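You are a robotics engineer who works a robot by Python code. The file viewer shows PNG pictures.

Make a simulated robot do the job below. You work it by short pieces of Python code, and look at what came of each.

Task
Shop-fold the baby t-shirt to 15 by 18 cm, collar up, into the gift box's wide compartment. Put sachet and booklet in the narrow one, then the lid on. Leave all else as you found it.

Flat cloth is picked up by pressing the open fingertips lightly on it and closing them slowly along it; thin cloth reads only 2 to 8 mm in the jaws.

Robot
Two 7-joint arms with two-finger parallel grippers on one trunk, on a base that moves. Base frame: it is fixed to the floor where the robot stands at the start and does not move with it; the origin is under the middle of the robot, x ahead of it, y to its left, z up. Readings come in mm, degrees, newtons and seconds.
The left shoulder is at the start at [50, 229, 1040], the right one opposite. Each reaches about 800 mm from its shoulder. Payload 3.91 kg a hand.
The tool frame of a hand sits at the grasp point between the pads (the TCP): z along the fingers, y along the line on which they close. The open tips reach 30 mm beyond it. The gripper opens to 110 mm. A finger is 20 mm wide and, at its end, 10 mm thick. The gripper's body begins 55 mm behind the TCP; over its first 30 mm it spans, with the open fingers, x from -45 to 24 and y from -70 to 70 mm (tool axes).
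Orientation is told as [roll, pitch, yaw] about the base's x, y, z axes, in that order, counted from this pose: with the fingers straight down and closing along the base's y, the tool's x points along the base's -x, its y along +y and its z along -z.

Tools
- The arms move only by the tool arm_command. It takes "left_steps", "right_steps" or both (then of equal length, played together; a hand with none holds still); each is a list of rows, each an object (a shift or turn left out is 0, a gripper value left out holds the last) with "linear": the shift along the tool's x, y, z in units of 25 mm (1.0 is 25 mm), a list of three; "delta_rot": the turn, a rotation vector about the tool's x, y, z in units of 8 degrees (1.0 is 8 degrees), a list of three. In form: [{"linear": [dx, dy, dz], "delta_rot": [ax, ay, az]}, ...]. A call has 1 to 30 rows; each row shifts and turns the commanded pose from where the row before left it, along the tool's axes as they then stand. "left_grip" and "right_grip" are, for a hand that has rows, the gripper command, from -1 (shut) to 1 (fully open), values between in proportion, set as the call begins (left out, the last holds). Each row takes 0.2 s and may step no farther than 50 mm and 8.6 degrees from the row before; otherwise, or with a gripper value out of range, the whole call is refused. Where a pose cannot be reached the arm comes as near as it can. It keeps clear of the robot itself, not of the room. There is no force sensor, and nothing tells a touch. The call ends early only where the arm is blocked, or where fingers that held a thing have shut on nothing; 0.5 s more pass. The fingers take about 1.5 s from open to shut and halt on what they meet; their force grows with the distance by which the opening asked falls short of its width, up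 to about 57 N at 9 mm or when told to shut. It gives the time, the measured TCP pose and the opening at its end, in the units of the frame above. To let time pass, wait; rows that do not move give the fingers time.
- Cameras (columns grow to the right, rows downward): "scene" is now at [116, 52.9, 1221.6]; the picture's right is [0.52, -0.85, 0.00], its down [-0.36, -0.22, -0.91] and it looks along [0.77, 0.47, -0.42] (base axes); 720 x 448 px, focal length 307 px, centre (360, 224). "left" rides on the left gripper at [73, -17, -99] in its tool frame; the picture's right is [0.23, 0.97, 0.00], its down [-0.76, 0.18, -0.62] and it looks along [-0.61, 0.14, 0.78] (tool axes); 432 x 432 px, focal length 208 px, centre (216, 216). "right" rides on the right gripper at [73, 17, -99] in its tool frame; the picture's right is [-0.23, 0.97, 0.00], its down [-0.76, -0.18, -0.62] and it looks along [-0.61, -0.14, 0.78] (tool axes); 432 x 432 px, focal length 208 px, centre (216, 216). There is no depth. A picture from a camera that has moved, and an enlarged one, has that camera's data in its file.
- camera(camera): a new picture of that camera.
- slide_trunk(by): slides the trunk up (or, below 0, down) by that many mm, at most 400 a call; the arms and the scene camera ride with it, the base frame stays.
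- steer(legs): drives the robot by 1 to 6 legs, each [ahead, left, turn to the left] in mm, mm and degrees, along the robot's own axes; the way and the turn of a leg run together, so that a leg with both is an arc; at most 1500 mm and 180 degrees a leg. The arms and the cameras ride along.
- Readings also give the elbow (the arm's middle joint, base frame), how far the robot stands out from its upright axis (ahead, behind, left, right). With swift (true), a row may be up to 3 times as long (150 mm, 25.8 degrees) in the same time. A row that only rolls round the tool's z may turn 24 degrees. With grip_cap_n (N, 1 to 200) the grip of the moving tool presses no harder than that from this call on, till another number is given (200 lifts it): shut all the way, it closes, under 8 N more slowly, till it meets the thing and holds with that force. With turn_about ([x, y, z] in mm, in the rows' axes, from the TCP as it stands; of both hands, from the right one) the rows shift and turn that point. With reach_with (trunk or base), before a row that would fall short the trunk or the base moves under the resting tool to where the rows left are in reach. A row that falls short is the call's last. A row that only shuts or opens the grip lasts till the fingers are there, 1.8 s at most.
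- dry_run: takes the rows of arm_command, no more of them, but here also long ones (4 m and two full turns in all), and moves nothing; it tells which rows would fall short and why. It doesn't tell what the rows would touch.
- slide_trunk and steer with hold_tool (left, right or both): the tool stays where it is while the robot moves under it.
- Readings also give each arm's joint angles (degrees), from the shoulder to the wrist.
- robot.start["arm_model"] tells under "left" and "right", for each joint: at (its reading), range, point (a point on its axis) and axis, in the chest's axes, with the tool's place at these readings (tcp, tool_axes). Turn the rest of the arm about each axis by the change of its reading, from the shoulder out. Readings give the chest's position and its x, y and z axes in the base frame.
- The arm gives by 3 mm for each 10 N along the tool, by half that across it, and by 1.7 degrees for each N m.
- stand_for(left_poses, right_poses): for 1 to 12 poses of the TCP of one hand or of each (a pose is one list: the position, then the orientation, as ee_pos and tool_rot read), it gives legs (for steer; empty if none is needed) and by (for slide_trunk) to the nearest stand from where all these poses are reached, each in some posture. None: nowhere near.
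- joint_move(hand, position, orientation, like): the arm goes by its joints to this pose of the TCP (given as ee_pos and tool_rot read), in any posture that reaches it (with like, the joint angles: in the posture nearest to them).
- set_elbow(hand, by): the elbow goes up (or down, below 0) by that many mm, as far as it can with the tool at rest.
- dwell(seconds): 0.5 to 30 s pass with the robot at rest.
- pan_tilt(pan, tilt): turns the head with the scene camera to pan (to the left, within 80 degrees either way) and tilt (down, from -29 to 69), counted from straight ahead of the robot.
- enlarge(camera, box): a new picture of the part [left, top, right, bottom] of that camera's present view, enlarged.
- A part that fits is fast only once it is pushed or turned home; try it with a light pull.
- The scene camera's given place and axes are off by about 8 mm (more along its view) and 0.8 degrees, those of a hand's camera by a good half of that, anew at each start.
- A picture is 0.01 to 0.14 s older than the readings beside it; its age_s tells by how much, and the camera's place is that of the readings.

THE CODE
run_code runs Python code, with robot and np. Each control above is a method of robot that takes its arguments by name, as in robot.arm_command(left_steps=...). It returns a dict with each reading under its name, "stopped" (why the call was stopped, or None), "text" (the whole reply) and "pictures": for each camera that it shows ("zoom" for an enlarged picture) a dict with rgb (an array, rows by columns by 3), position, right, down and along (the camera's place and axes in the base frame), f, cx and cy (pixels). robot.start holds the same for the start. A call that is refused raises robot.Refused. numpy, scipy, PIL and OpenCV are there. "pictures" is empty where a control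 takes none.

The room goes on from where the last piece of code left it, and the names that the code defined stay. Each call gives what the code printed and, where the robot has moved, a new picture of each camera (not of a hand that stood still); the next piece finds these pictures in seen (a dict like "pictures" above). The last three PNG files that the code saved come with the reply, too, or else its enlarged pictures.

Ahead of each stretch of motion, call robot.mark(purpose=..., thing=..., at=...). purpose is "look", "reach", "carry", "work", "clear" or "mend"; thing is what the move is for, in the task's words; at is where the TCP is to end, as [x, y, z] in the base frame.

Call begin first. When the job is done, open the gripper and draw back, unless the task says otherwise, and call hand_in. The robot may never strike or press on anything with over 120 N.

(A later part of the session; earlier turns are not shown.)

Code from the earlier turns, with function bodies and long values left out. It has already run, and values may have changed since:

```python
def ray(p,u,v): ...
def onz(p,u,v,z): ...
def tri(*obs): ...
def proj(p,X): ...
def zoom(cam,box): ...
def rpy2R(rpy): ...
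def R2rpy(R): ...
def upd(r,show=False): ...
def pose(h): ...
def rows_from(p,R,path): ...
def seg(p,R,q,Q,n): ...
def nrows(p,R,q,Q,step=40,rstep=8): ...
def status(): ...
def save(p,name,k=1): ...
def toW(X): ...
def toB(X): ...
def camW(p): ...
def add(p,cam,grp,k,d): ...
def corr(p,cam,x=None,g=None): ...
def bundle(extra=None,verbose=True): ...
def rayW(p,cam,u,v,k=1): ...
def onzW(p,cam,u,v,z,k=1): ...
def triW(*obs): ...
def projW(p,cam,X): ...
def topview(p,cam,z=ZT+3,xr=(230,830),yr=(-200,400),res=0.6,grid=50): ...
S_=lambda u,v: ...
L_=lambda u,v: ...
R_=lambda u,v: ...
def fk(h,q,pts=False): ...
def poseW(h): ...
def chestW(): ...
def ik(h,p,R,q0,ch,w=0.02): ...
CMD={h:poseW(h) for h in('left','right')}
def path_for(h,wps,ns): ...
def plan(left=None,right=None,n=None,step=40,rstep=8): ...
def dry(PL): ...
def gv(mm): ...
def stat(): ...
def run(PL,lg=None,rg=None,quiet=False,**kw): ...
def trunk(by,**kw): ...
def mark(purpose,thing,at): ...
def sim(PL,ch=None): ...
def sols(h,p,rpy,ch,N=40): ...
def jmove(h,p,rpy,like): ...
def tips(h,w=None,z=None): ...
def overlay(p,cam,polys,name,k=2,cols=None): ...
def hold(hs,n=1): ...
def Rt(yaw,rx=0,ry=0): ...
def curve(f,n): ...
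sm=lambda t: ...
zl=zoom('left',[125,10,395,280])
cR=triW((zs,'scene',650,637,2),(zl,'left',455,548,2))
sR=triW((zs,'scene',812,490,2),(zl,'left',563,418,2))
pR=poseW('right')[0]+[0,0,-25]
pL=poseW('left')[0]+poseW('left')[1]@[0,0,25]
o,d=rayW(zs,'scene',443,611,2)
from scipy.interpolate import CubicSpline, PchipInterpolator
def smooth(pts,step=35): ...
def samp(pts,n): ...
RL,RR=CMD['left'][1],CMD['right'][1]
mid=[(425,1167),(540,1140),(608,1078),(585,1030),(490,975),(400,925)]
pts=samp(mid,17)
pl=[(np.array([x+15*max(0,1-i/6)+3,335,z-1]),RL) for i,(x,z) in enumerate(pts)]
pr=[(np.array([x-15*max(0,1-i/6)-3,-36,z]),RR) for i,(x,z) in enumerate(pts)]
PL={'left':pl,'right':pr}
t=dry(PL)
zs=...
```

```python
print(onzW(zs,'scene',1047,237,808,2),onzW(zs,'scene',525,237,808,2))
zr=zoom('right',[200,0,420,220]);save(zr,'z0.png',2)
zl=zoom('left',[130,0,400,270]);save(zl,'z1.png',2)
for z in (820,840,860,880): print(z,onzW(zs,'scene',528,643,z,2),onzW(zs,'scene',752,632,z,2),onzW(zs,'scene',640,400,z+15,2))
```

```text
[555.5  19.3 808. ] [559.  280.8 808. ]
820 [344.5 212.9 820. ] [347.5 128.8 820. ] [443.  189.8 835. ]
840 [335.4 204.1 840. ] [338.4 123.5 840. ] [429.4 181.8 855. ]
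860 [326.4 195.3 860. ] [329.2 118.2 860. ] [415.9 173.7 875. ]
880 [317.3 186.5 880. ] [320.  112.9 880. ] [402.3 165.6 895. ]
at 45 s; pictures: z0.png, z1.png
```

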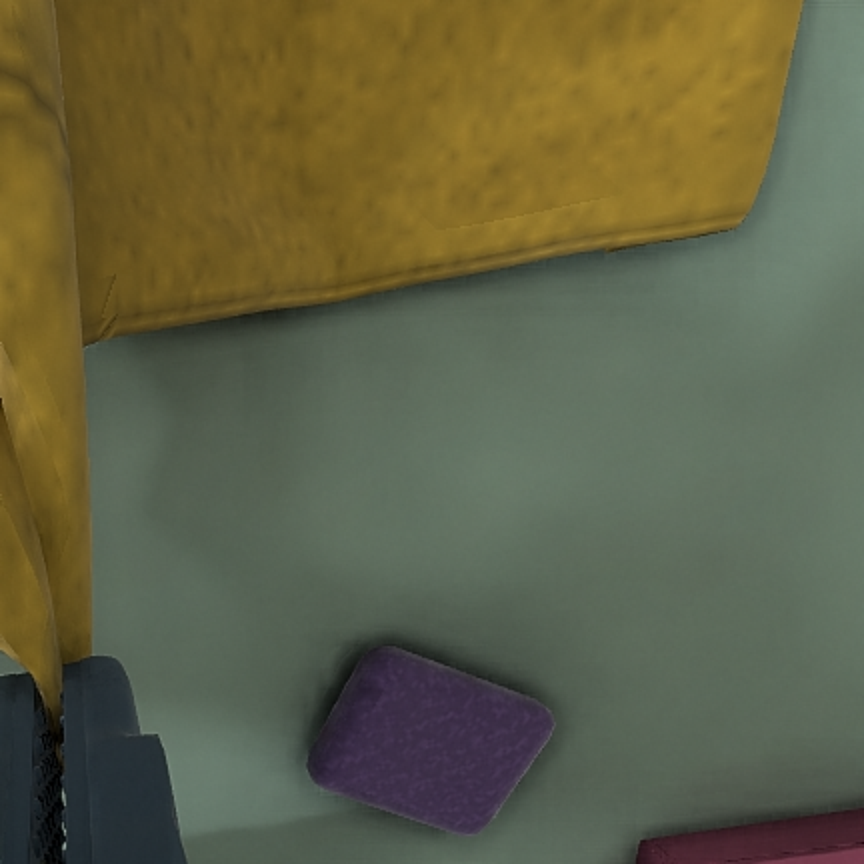

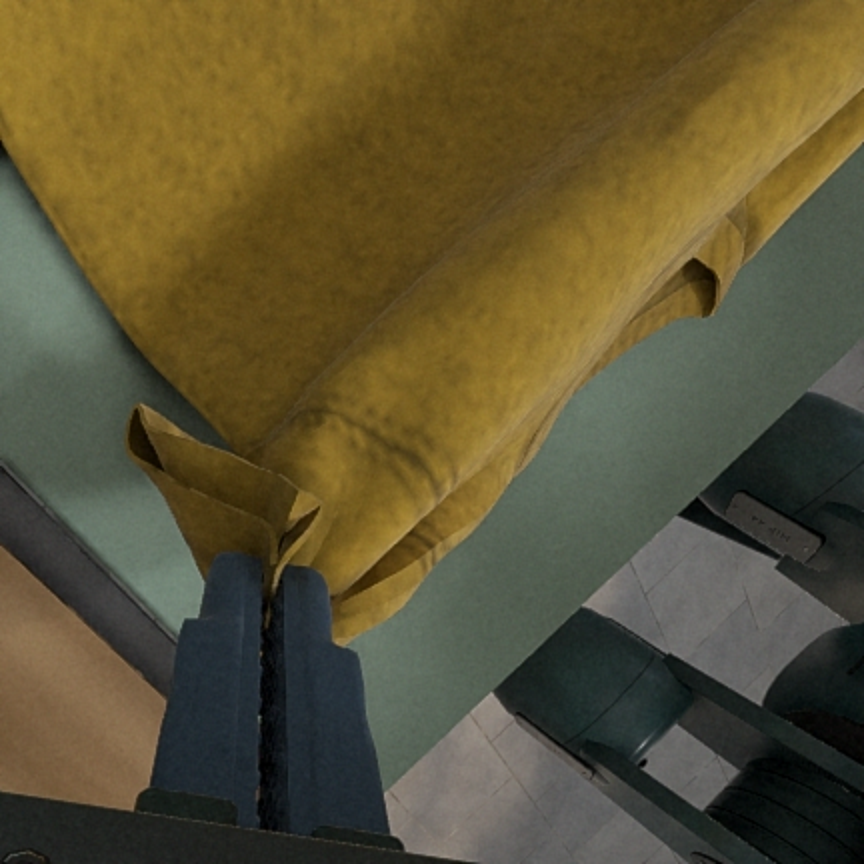

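```python
print(triW((zs,'scene',752,632,2),(zl,'left',710,316,2)))
print(triW((zs,'scene',925,450,2),(zl,'left',860,20,2)))
print(onzW(zr,'right',608,250,801,2),onzW(zr,'right',742,228,803,2),onzW(zr,'right',95,342,820,2))
```

```text
(array([338.9, 127.8, 832.1]), [3.8, 3.8])
(array([394.6,  68.9, 854.5]), [10.1, 10.1])
[529.8  21.6 801. ] [557.  20. 803.] [411.9  26.1 820. ]
at 45 s; pictures: none, as the robot has not moved
```

```python
pts=[(372,915),(350,903),(352,888),(360,868),(366,848)]
PL={'left':[(np.array([x+3,334,z-2.]),RL) for x,z in pts],'right':[(np.array([x-3,-35,z*1.]),RR) for x,z in pts]}
t=dry(PL);print(t)
if 'every row' in t:
    mark('work','baby t-shirt',[369,334,846]);run(PL,quiet=True)
    mark('clear','baby t-shirt',[369,345,905])
    run(hold(['left','right'],1),lg=46,rg=46,quiet=True)
    run(plan(left=[([369,352,910],RL)],right=[([363,-45,910],RR)],n=[2]))
    zs=zoom('scene',[100,210,440,420]);save(zs,'z0.png',2)
```

```text
every row is in reach
left pos [367.8 351.  910.4] rpy [ 16.4  18.9 133. ] err [-1.2 -1.   0.4] w 46.3 elb [  97.  535. 1162.] j [103.2, 84.9, -118.8, 109.7, 110.3, -65.6, 146.8]
right pos [361.4 -46.  909.3] rpy [  0.3   7.9 -88. ] err [-1.6 -1.  -0.7] w 46.3 elb [ 328.6 -367.1 1149. ] j [88.3, 29.7, -100.6, 116.6, -96.2, 72.6, -4.6]
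chest [   0.2   -0.7 1161.4] t 48.5
at 49 s; pictures: scene, right, left, z0.png
```

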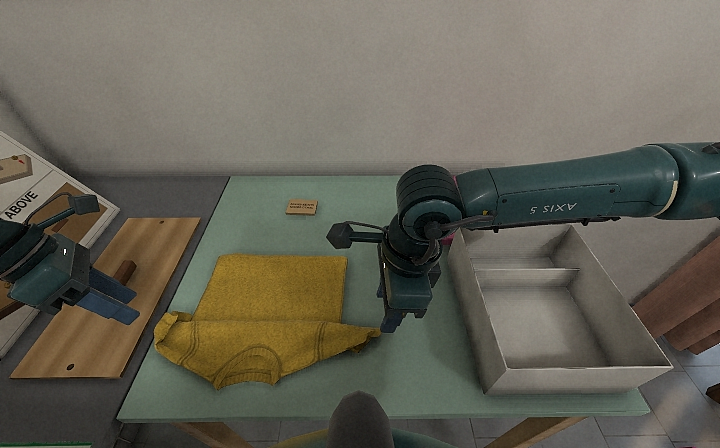

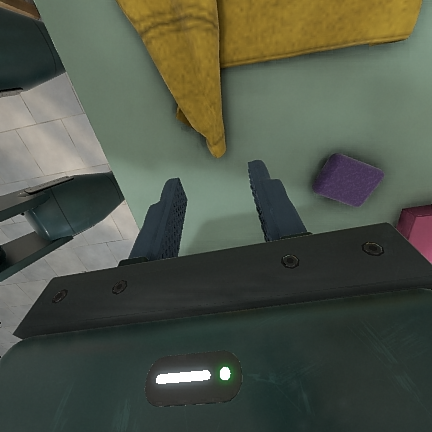

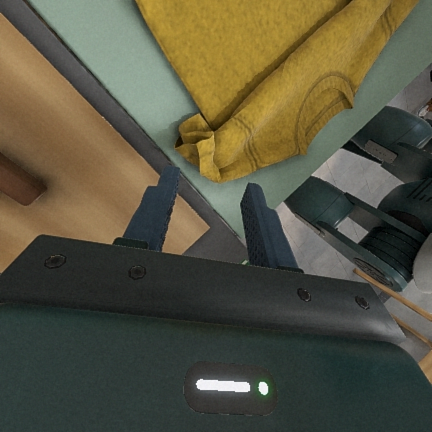

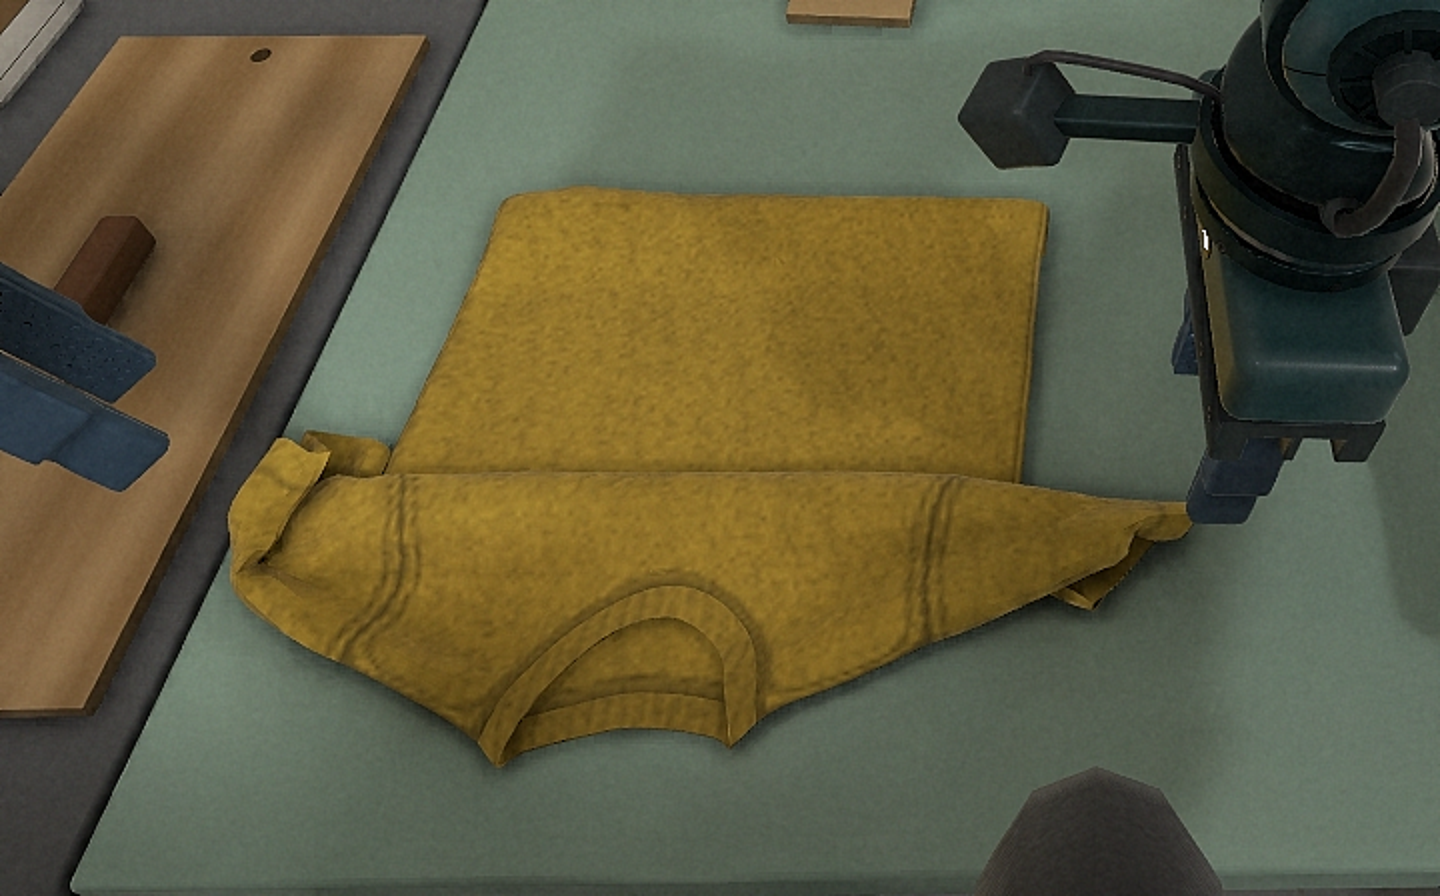

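```python
topview(zs,'scene',z=804,xr=(240,580),yr=(-70,360),res=0.4).save('z0.png')
zr=zoom('right',[100,0,280,180]);save(zr,'z1.png',2)
zl=zoom('left',[160,0,400,240]);save(zl,'z2.png',2)
```

```text
at 49 s; pictures: z0.png, z1.png, z2.png
```

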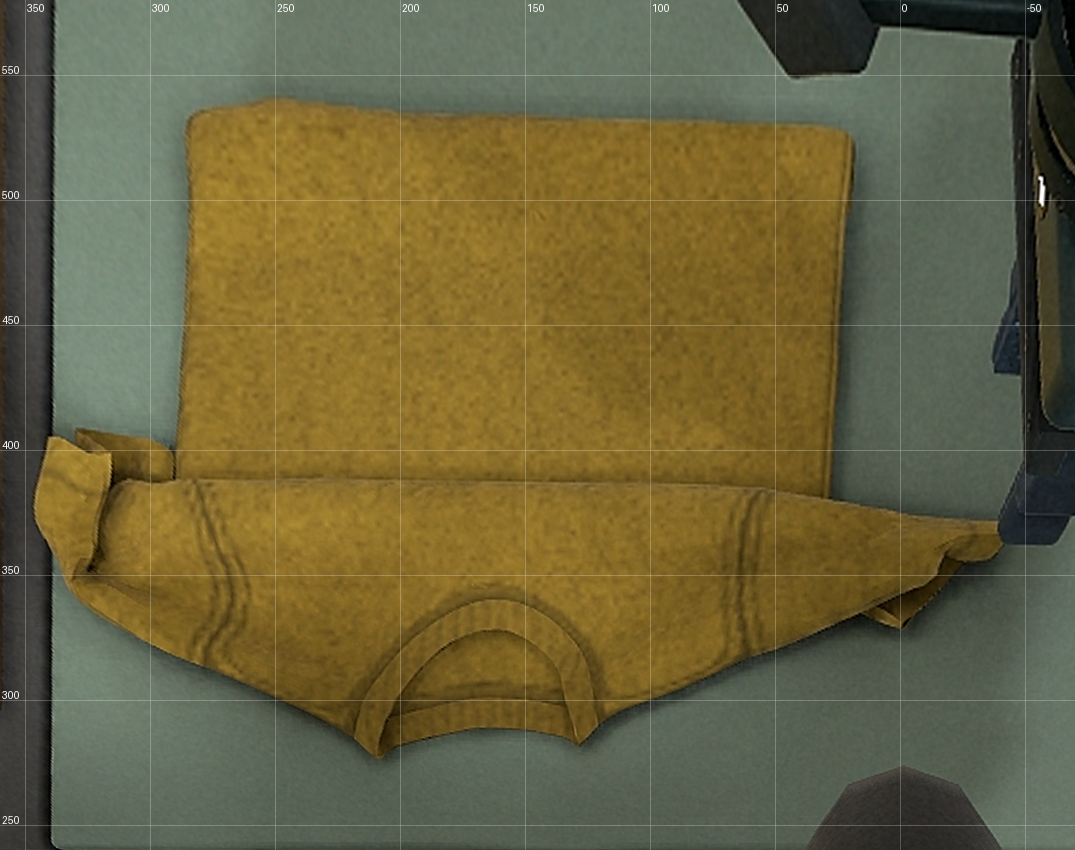

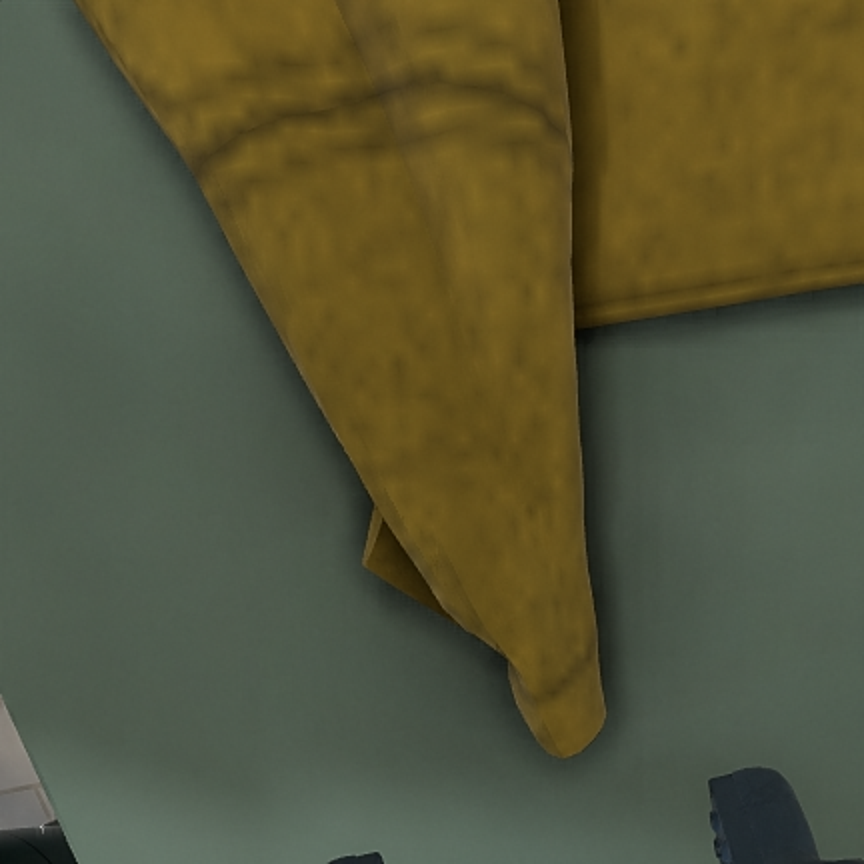

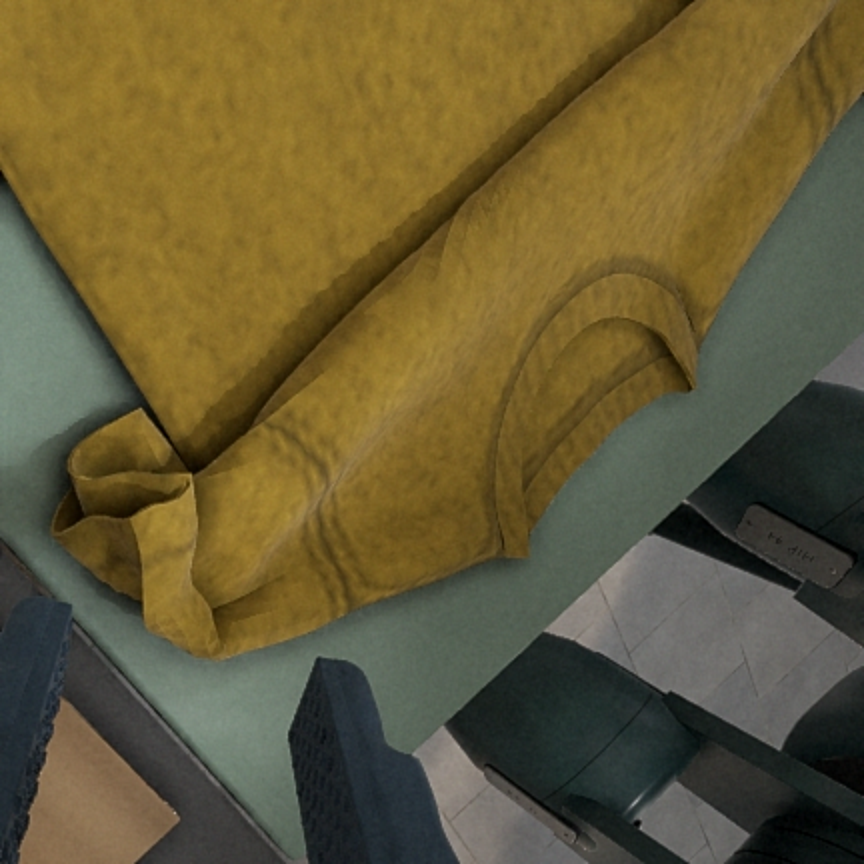

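```python
tL=np.array([315,278,852.]);tR=np.array([321,58,852.])
pL0,pR0=CMD['left'][0],CMD['right'][0]
pl=curve(lambda t:(pL0+(np.array([345,315,915])-pL0)*t,Rt(130-15*t,rx=-25*(1-t))),4)
pl+=curve(lambda t:(np.array([345,315,915])+(tL+[0,0,18]-np.array([345,315,915]))*t,Rt(115-229*t)),11)+[(tL,Rt(-114))]
pr=curve(lambda t:(pR0+(tR+[0,0,25]-pR0)*np.array([t,t,t*t]),Rt(-88+20*t,rx=8*(1-t))),14)+curve(lambda t:(tR+[0,0,25*(1-t)],Rt(-68)),2)
PL={'left':pl,'right':pr};t=dry(PL);print(t);sim(PL)
if 'every row' in t:
    mark('reach','baby t-shirt',[315,278,832]);run(PL,lg=37,rg=37)
    zl=zoom('left',[100,90,320,310]);zr=zoom('right',[110,70,330,290])
    overlay(zl,'left',tips('left')+tips('left',z=802),'z0.png',cols=['red']*2+['cyan']*2)
    overlay(zr,'right',tips('right')+tips('right',z=802),'z1.png',cols=['red']*2+['cyan']*2)
```

```text
every row is in reach
left end q [ 102.6   68.1 -131.5  129.9   73.5  -64.4  -50.1] worst 0.0 elbow [ 179.8  510.2 1176.8]
right end q [  83.7    3.5 -106.3  102.6 -100.1   75.2  -10.7] worst 0.0 elbow [ 358.3 -229.4 1121.9]
Traceback (most recent call last):
  File "code36", line 9, in <module>
    mark('reach','baby t-shirt',[315,278,832]);run(PL,lg=37,rg=37)
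                                               ~~~^^^^^^^^^^^^^^^^
  File "code15", line 51, in run
    r=upd(robot.arm_command(**args,**kw))
          ~~~~~~~~~~~~~~~~~^^^^^^^^^^^^^
Refused: row 5 steps farther than a row can; nothing moved
at 49 s; pictures: scene
```

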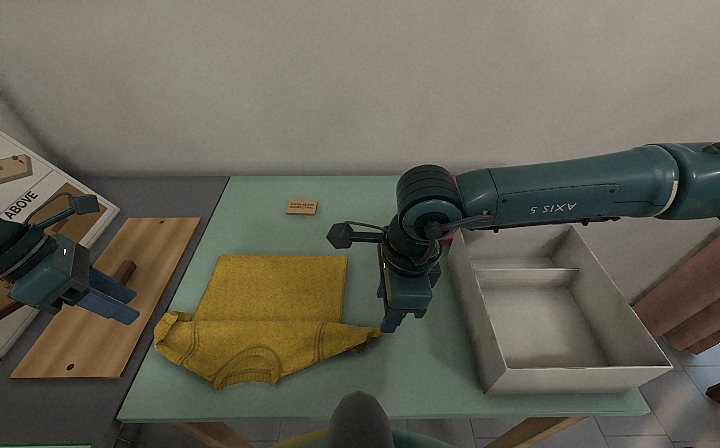

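```python
m_=np.array([325,292,905.])
pl=curve(lambda t:(pL0+(m_-pL0)*t,Rt(130-32*t,rx=-25*(1-t))),5)
pl+=curve(lambda t:(m_,Rt(98-180*t)),8)+curve(lambda t:(m_+(tL-m_)*t,Rt(-82-32*t)),4)
pr=curve(lambda t:(pR0+(tR+[0,0,25]-pR0)*np.array([t,t,t*t]),Rt(-88+20*t,rx=8*(1-t))),15)+curve(lambda t:(tR+[0,0,25*(1-t)],Rt(-68)),2)
PL={'left':pl,'right':pr};t=dry(PL);print(t)
if 'every row' in t:
    mark('reach','baby t-shirt',[315,278,832]);run(PL,lg=37,rg=37)
    zl=zoom('left',[100,90,320,310]);zr=zoom('right',[110,70,330,290])
    overlay(zl,'left',tips('left')+tips('left',z=802),'z0.png',cols=['red']*2+['cyan']*2)
    overlay(zr,'right',tips('right')+tips('right',z=802),'z1.png',cols=['red']*2+['cyan']*2)
```

```text
every row is in reach
left pos [314.6 277.6 851.1] rpy [   0.4    0.1 -114.1] err [-0.4 -0.4 -0.9] w 37.2 elb [ 173.8  513.7 1165.1] j [96.8, 69.8, -125.2, 130.2, 72.0, -66.6, -50.6]
right pos [319.9  57.1 851.3] rpy [ -0.1   0.2 -68. ] err [-1.1 -0.9 -0.7] w 37.4 elb [ 358.3 -230.5 1122. ] j [83.8, 3.6, -106.6, 102.8, -100.0, 74.8, -10.6]
chest [   0.3   -0.6 1161.6] t 52.3
at 52 s; pictures: scene, right, left, z0.png, z1.png
```

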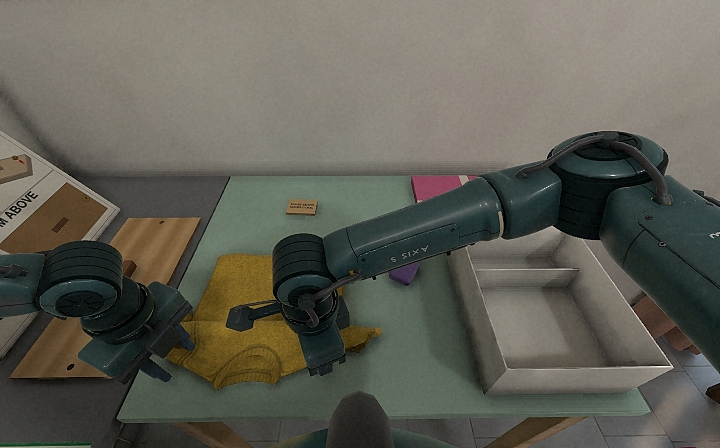

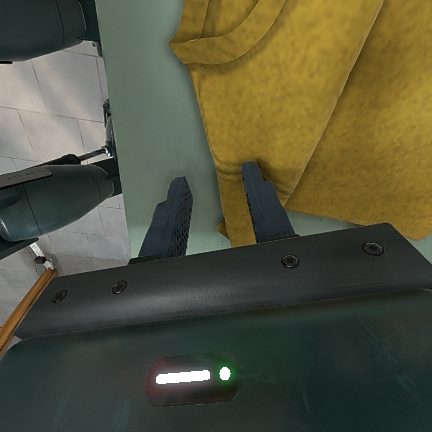

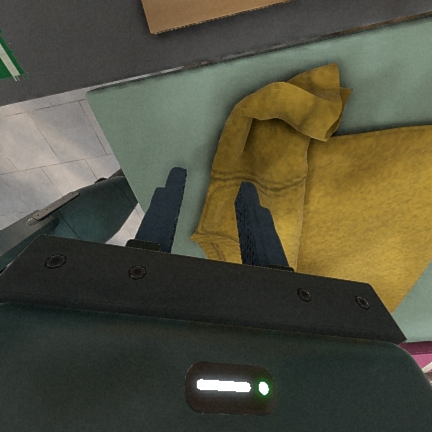

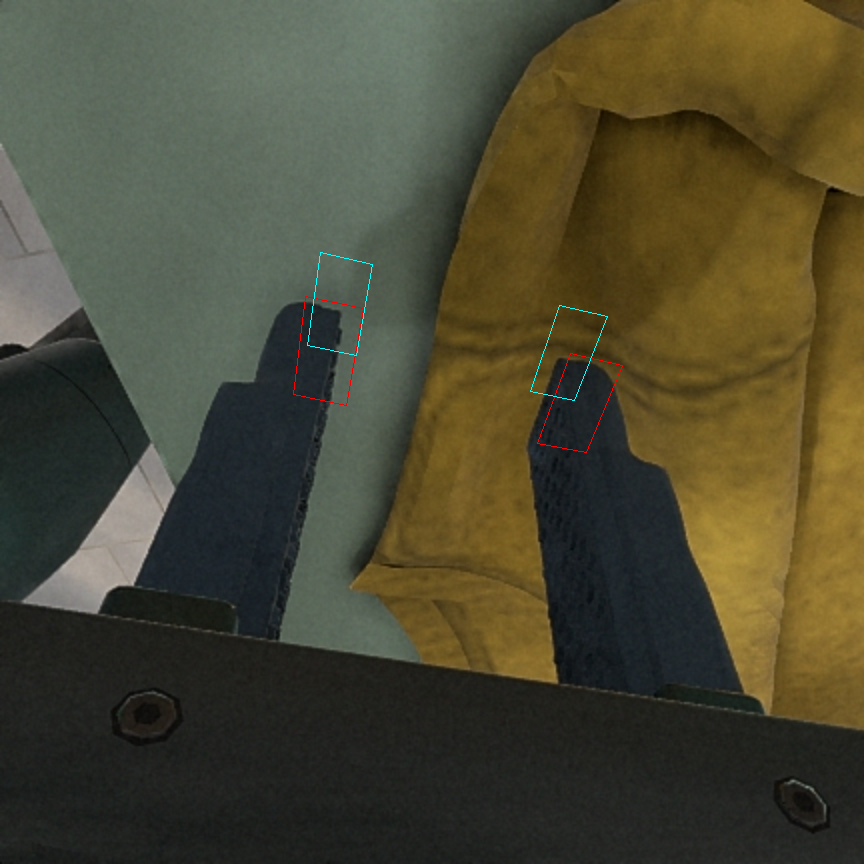

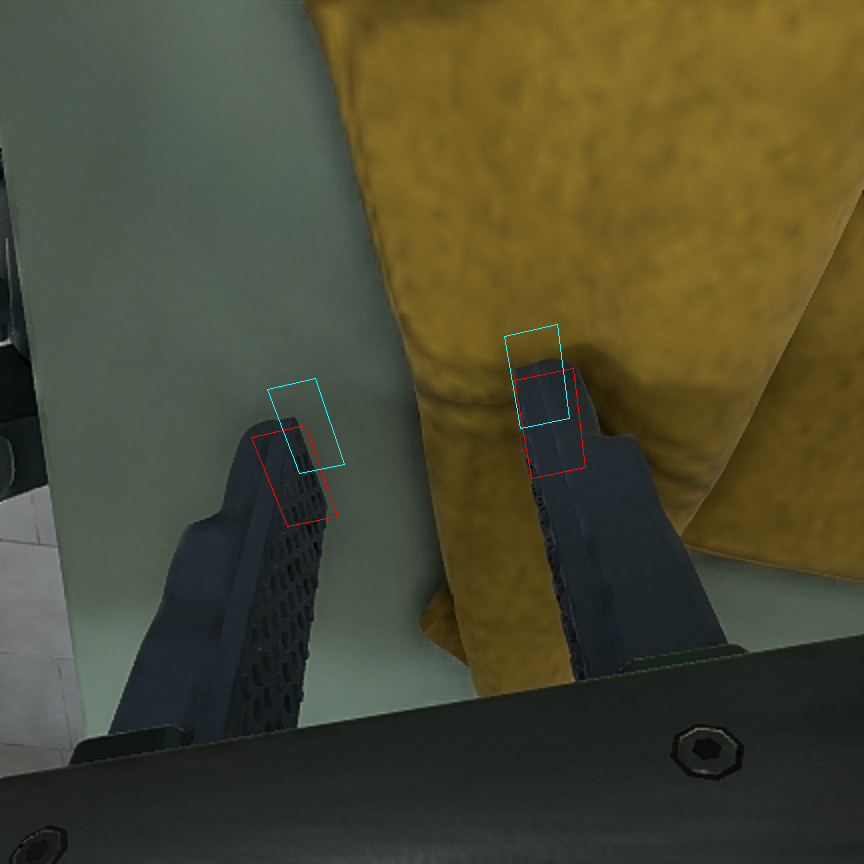

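```python
def touch(T,lag=2.2,n=2):
    # T: hand -> (xy, z guess, R)
    run({h:seg(*CMD[h],np.array([xy[0],xy[1],z*1.]),R,n) for h,(xy,z,R) in T.items()},quiet=True)
    for it in range(4):
        e={h:poseW(h)[0][2]-CMD[h][0][2] for h in T};print('lag',{h:round(v,1) for h,v in e.items()},{h:round(poseW(h)[0][2],1) for h in T})
        adj={h:(-2.5 if v<1.0 else (v-lag if v>4.2 else 0)) for h,v in e.items()}
        if not any(adj.values()): break
        run({h:[(CMD[h][0]+[0,0,adj[h]],CMD[h][1])] for h in T},quiet=True)
def pinch(hs,cap=6):
    run(hold(hs,1),lg=0 if 'left' in hs else None,rg=0 if 'right' in hs else None,grip_cap_n=cap)
touch({'left':((317.5,277),829.5,Rt(-114)),'right':((323.5,59),828.5,Rt(-68))})
pinch(['left','right'])
```

```text
lag {'left': np.float64(1.0), 'right': np.float64(3.2)} {'left': np.float64(830.5), 'right': np.float64(831.7)}
lag {'left': np.float64(3.2), 'right': np.float64(3.2)} {'left': np.float64(830.2), 'right': np.float64(831.7)}
left pos [317.8 274.9 830.4] rpy [   0.6    0.3 -114.2] err [ 0.3 -2.1  3.4] w 2.2 elb [ 184.8  507.9 1157.9] j [93.2, 67.4, -125.4, 127.7, 69.1, -63.7, -49.3]
right pos [323.1  59.9 830.8] rpy [  0.5   0.  -67.9] err [-0.4  0.9  2.3] w 2.4 elb [ 356.5 -225.8 1111. ] j [81.8, 2.6, -108.4, 100.4, -102.3, 73.2, -11.2]
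chest [  -0.6   -1.1 1161.8] t 57.0
at 57 s; pictures: scene, right, left
```

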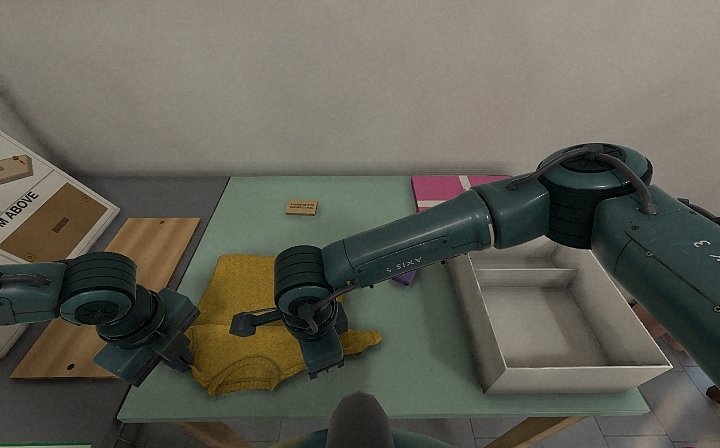

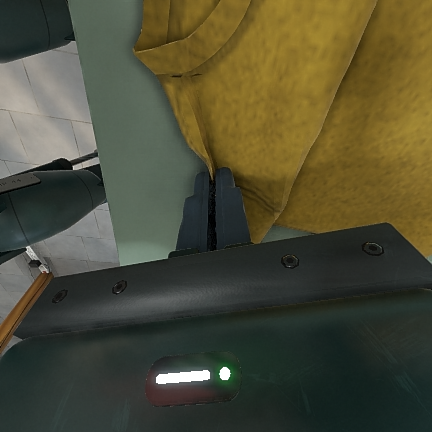

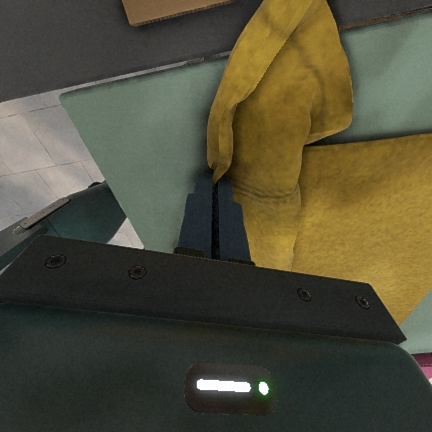

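```python
PL=plan(left=[([322,274,870],Rt(-108)),([345,266,1030],Rt(-92)),([350,259,1165],Rt(-82))],right=[([326,57,870],Rt(-74)),([345,48,1030],Rt(-88)),([350,41,1165],Rt(-98))],n=[2,5,4])
t=dry(PL);print(t);sim(PL)
if 'every row' in t:
    mark('work','baby t-shirt',[350,259,1165]);run(PL,lg=0,rg=0,grip_cap_n=35)
    zs=zoom('scene',[0,90,440,400]);save(zs,'z0.png',2)
```

```text
every row is in reach
left end q [ 131.1   61.1 -100.   115.7  119.4 -104.8  -25.3] worst 0.0 elbow [ 177.6  489.8 1269. ]
right end q [112.7   7.5 -78.8  93.1 -66.2 101.9   8.4] worst 0.0 elbow [ 333.8 -250.9 1285.1]
left pos [ 347.8  258.4 1165.4] rpy [  0.3   0.  -81.9] err [-2.2 -0.6  0.4] w 2.4 elb [ 178.4  491.2 1267.1] j [130.6, 61.4, -98.7, 116.3, 119.5, -105.3, -24.4]
right pos [ 349.4   40.8 1164.4] rpy [ -0.2   0.1 -98. ] err [-0.6 -0.2 -0.6] w 2.4 elb [ 331.2 -253.5 1292.1] j [114.3, 7.9, -80.5, 93.4, -64.6, 100.3, 7.8]
chest [   0.2   -0.7 1161. ] t 59.6
at 60 s; pictures: scene, right, left, z0.png
```

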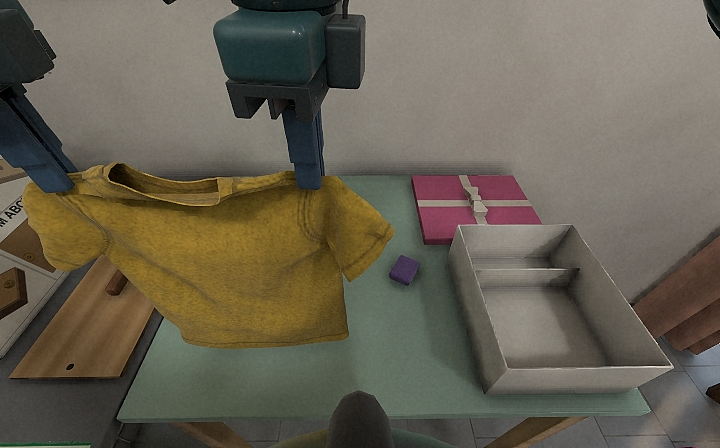

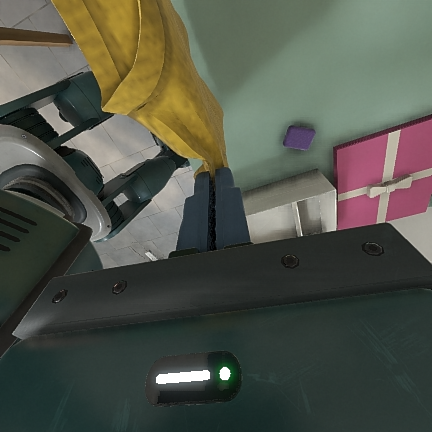

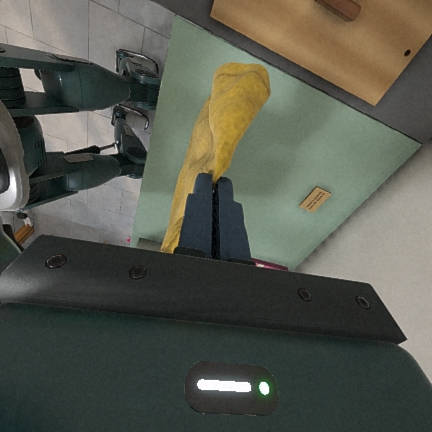

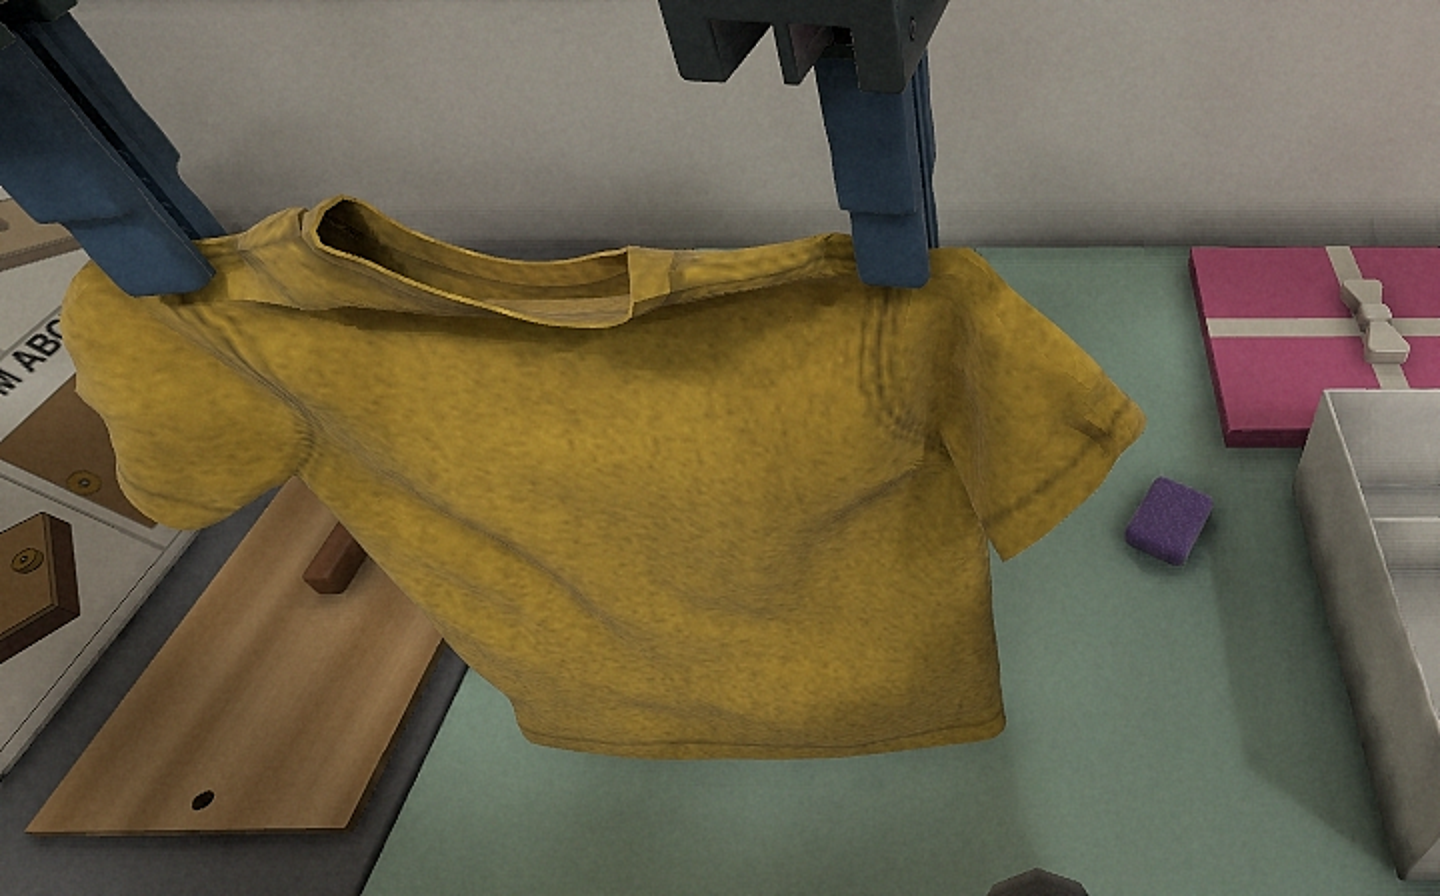

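```python
for u,v in [(760,757),(1003,730),(527,742)]:
    o,d=rayW(zs,'scene',u,v,2);print([o+d*(x-o[0])/d[0] for x in (330,350,370)])
zl=zoom('left',[130,40,300,260]);save(zl,'z1.png',2)
def laypath(end=592,rxR=20,ry=-6):
    mid=[(350,1165),(292,1160),(278,1135),(300,1112),(345,1078),(425,1012),(510,930),(565,875),(end,840)]
    pts=[(315,1165),(286,1158),(280,1140)]+samp(mid[2:],15)
    N=len(pts);pl=[];pr=[]
    for i,(x,z) in enumerate(pts):
        t=(i+1)/N;u=sm((t-.35)/.65)
        RL_=Rt(-82+10*sm(t*2)-14*u,rx=0);RR_=Rt(-98+6*u,rx=rxR*u,ry=ry*u)
        tipL=np.array([x,259-5*t,z-25]);tipR=np.array([x,41-5*t,z-25])
        pl.append((tipL-RL_@[0,0,25],RL_));pr.append((tipR-RR_@[0,0,25],RR_))
    return {'left':pl,'right':pr}
PL=laypath();print(dry(PL));sim(PL);print(PL['right'][-1][0])
```

```text
[array([330. , 150.9, 810.7]), array([350. , 165.6, 762.4]), array([370. , 180.2, 714.2])]
[array([330. ,  16. , 840.7]), array([350. ,  17.5, 795.4]), array([370. ,  18.9, 750.1])]
[array([330. , 269. , 834.3]), array([350. , 295.3, 788.4]), array([370. , 321.5, 742.5])]
every row is in reach
left end q [  85.7   28.5 -110.7   55.7  100.   -69.2  -60. ] worst 0.0 elbow [ 330.2  359.9 1133.2]
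right end q [ 75.9   3.9 -93.6  47.9 -86.1  59.4 -48.1] worst 0.0 elbow [ 351.2 -231.1 1084.4]
[589.5  27.4 838.4]
at 63 s; pictures: scene, z1.png
```

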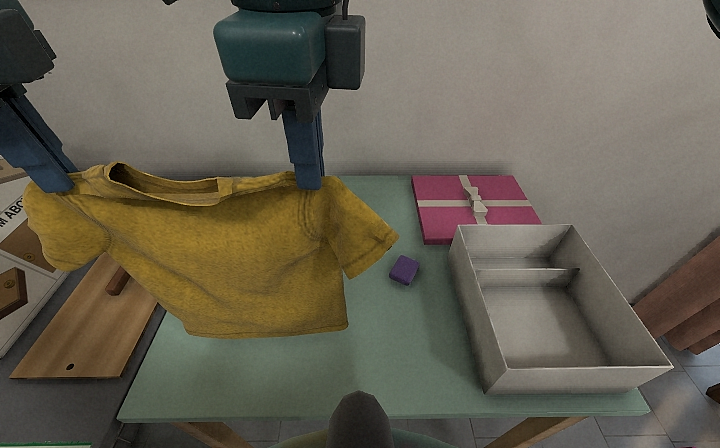

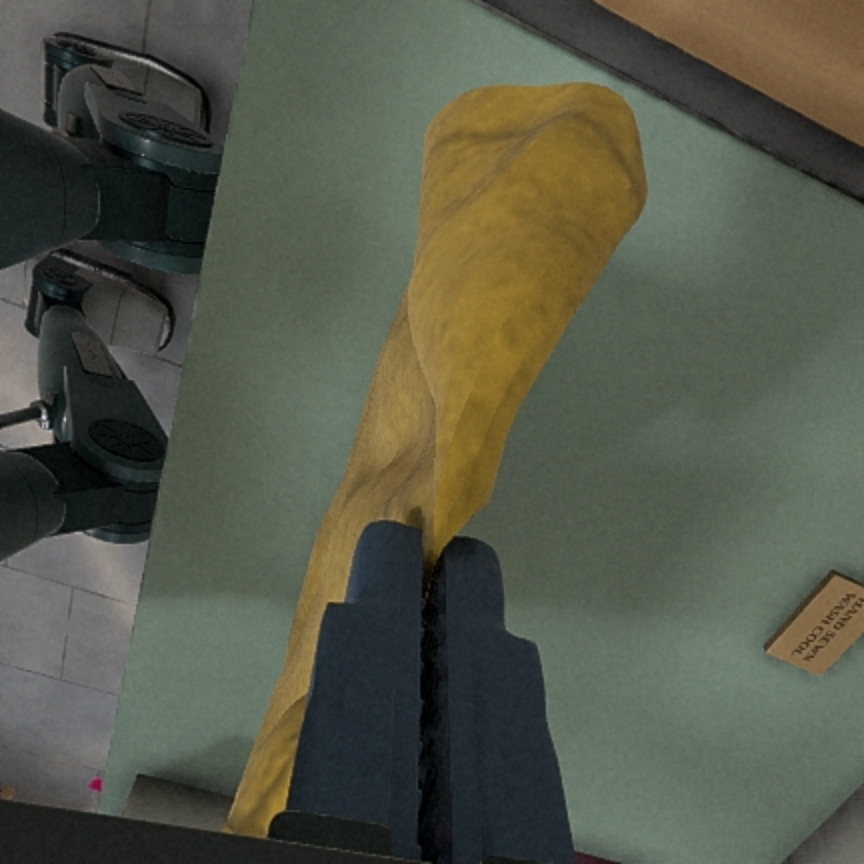

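```python
def layposes(x,z,u,t):
    RL_=Rt(-82+12*sm(t*2)-10*u,rx=0);RR_=Rt(-98+6*u,rx=20*u,ry=-6*u)
    tipL=np.array([x,259-5*t,z-25]);tipR=np.array([x,41-5*t,z-25])
    return (tipL-RL_@[0,0,25],RL_),(tipR-RR_@[0,0,25],RR_)
pts=[(342,1165),(324,1164),(303,1162),(285,1158),(277,1152),(277,1143),(284,1133),(298,1123)]+samp([(298,1123),(335,1095),(425,1020),(505,945)],9)
N=len(pts);pl=[];pr=[]
for i,(x,z) in enumerate(pts):
    t=(i+1)/N;a_,b_=layposes(x,z,0.7*sm((t-.45)/.55),t);pl.append(a_);pr.append(b_)
PL={'left':pl,'right':pr};t=dry(PL);print(t)
if 'every row' in t:
    mark('work','baby t-shirt',[505,254,945]);run(PL)
    zs=zoom('scene',[90,190,440,420]);save(zs,'z0.png',2)
```

```text
every row is in reach
left pos [504.  253.3 945.5] rpy [  0.3   0.  -76.7] err [-1.  -0.7  0.5] w 2.4 elb [ 275.9  438.2 1201. ] j [102.0, 46.1, -111.8, 91.6, 97.9, -76.7, -33.6]
right pos [501.9  29.5 943.5] rpy [  3.3  14.  -93. ] err [-1.3 -0.5 -0.7] w 2.4 elb [ 355.8 -284.3 1148.9] j [88.0, 13.7, -93.3, 81.1, -89.7, 71.7, -19.4]
chest [  -0.    -0.7 1160.5] t 66.6
at 67 s; pictures: scene, right, left, z0.png
```

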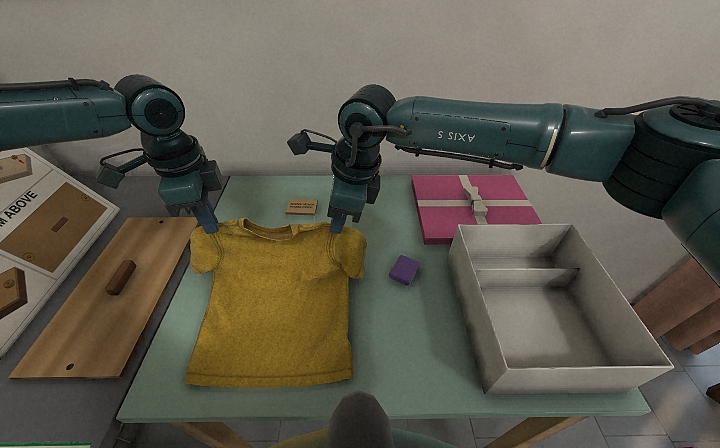

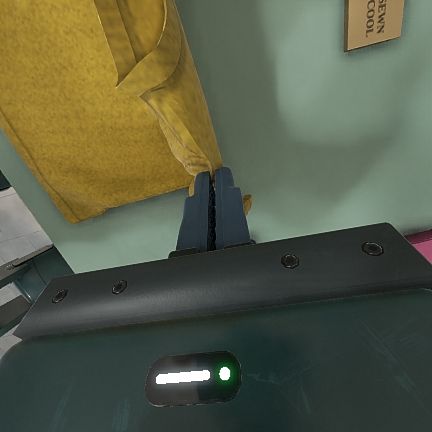

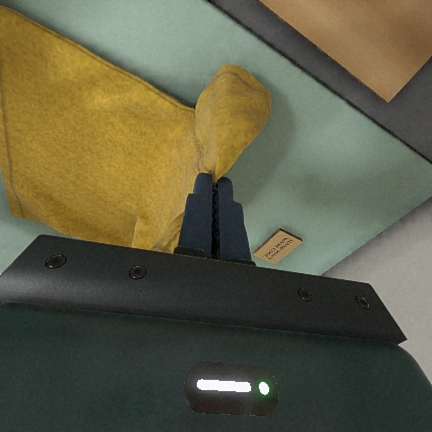

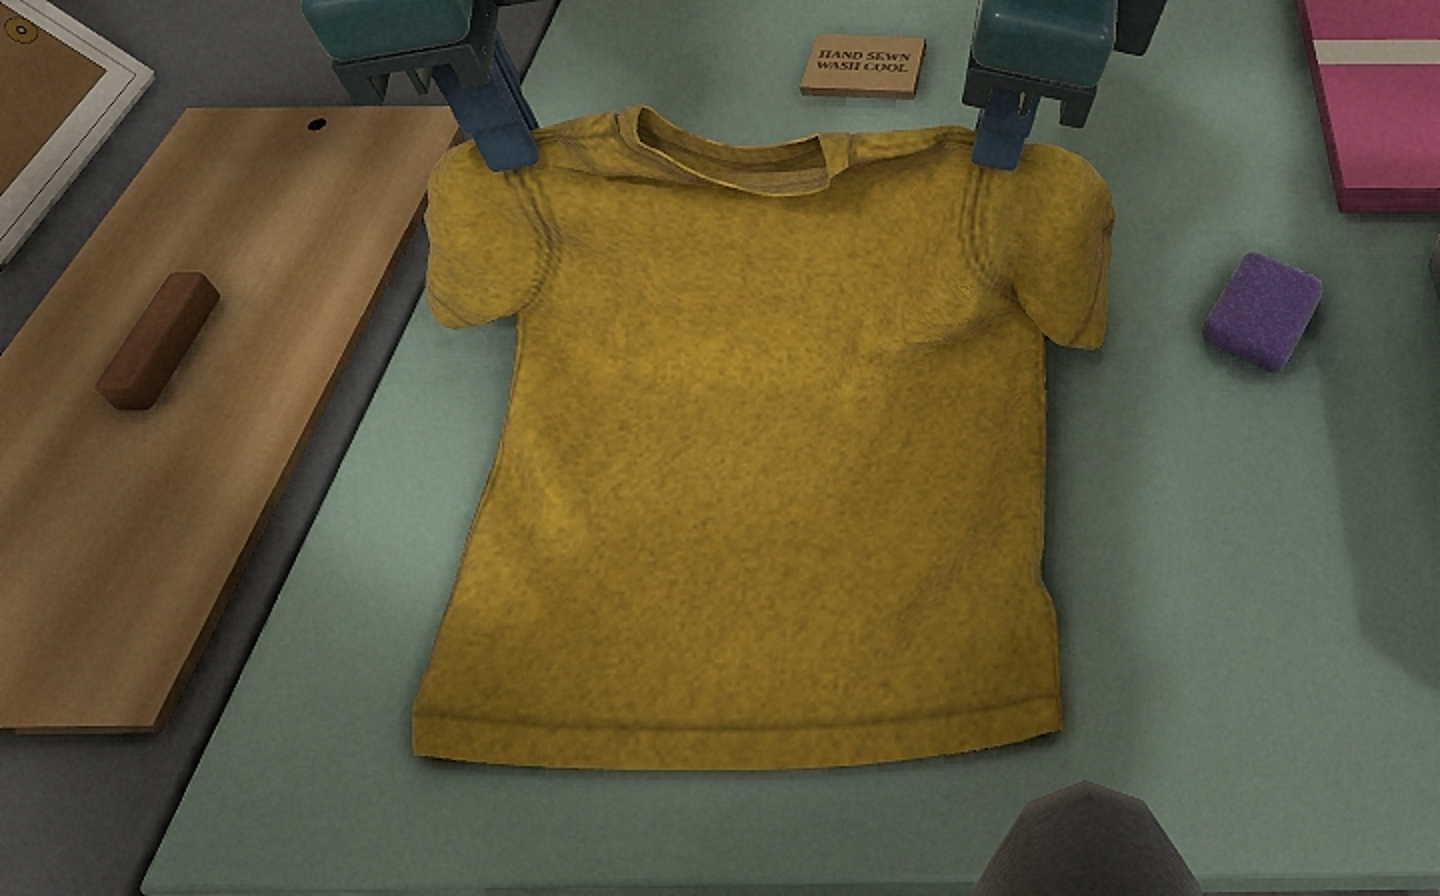

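```python
print([onzW(zs,'scene',u,v,802,2) for u,v in [(414,754),(740,770),(1061,731)]])
pts=samp([(505,945),(555,893),(585,858),(603,838)],6);pl=[];pr=[]
for i,(x,z) in enumerate(pts):
    t=(i+1)/6;u=min(1,t*1.3)
    RL_=Rt(-77+19*u);RR_=Rt(-94-28*u,rx=14+2*t,ry=-4-6*t)
    pl.append((np.array([x,254,z-25])-RL_@[0,0,25],RL_));pr.append((np.array([x,36,z-25])-RR_@[0,0,25],RR_))
PL={'left':pl,'right':pr};t=dry(PL);print(t);sim(PL)
if 'every row' in t:
    mark('work','baby t-shirt',[603,254,838]);run(PL)
    zs=zoom('scene',[90,180,440,410]);save(zs,'z0.png',2)
```

```text
[array([287.1, 259. , 802. ]), array([279.5, 131.5, 802. ]), array([291.8,   8. , 802. ])]
every row is in reach
left end q [  85.1   25.9 -110.8   50.3  101.7  -69.6  -34.9] worst 0.0 elbow [ 335.4  346.7 1128.9]
right end q [ 76.2   2.1 -94.3  47.1 -92.4  58.9 -14.8] worst 0.0 elbow [ 351.2 -220.9 1085.2]
left pos [602.3 252.5 839.1] rpy [  0.3  -0.1 -58.2] err [-0.7 -1.5  1.1] w 2.4 elb [ 335.4  348.7 1128.9] j [85.2, 26.3, -110.7, 51.3, 101.1, -69.4, -34.4]
right pos [598.3  28.5 835.6] rpy [   0.2   18.5 -120.5] err [-0.6 -0.7 -1.1] w 2.2 elb [ 351.4 -219.8 1084. ] j [76.1, 1.9, -94.1, 46.9, -92.5, 59.3, -15.0]
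chest [   0.1   -0.9 1160.3] t 71.0
at 71 s; pictures: scene, right, left, z0.png
```

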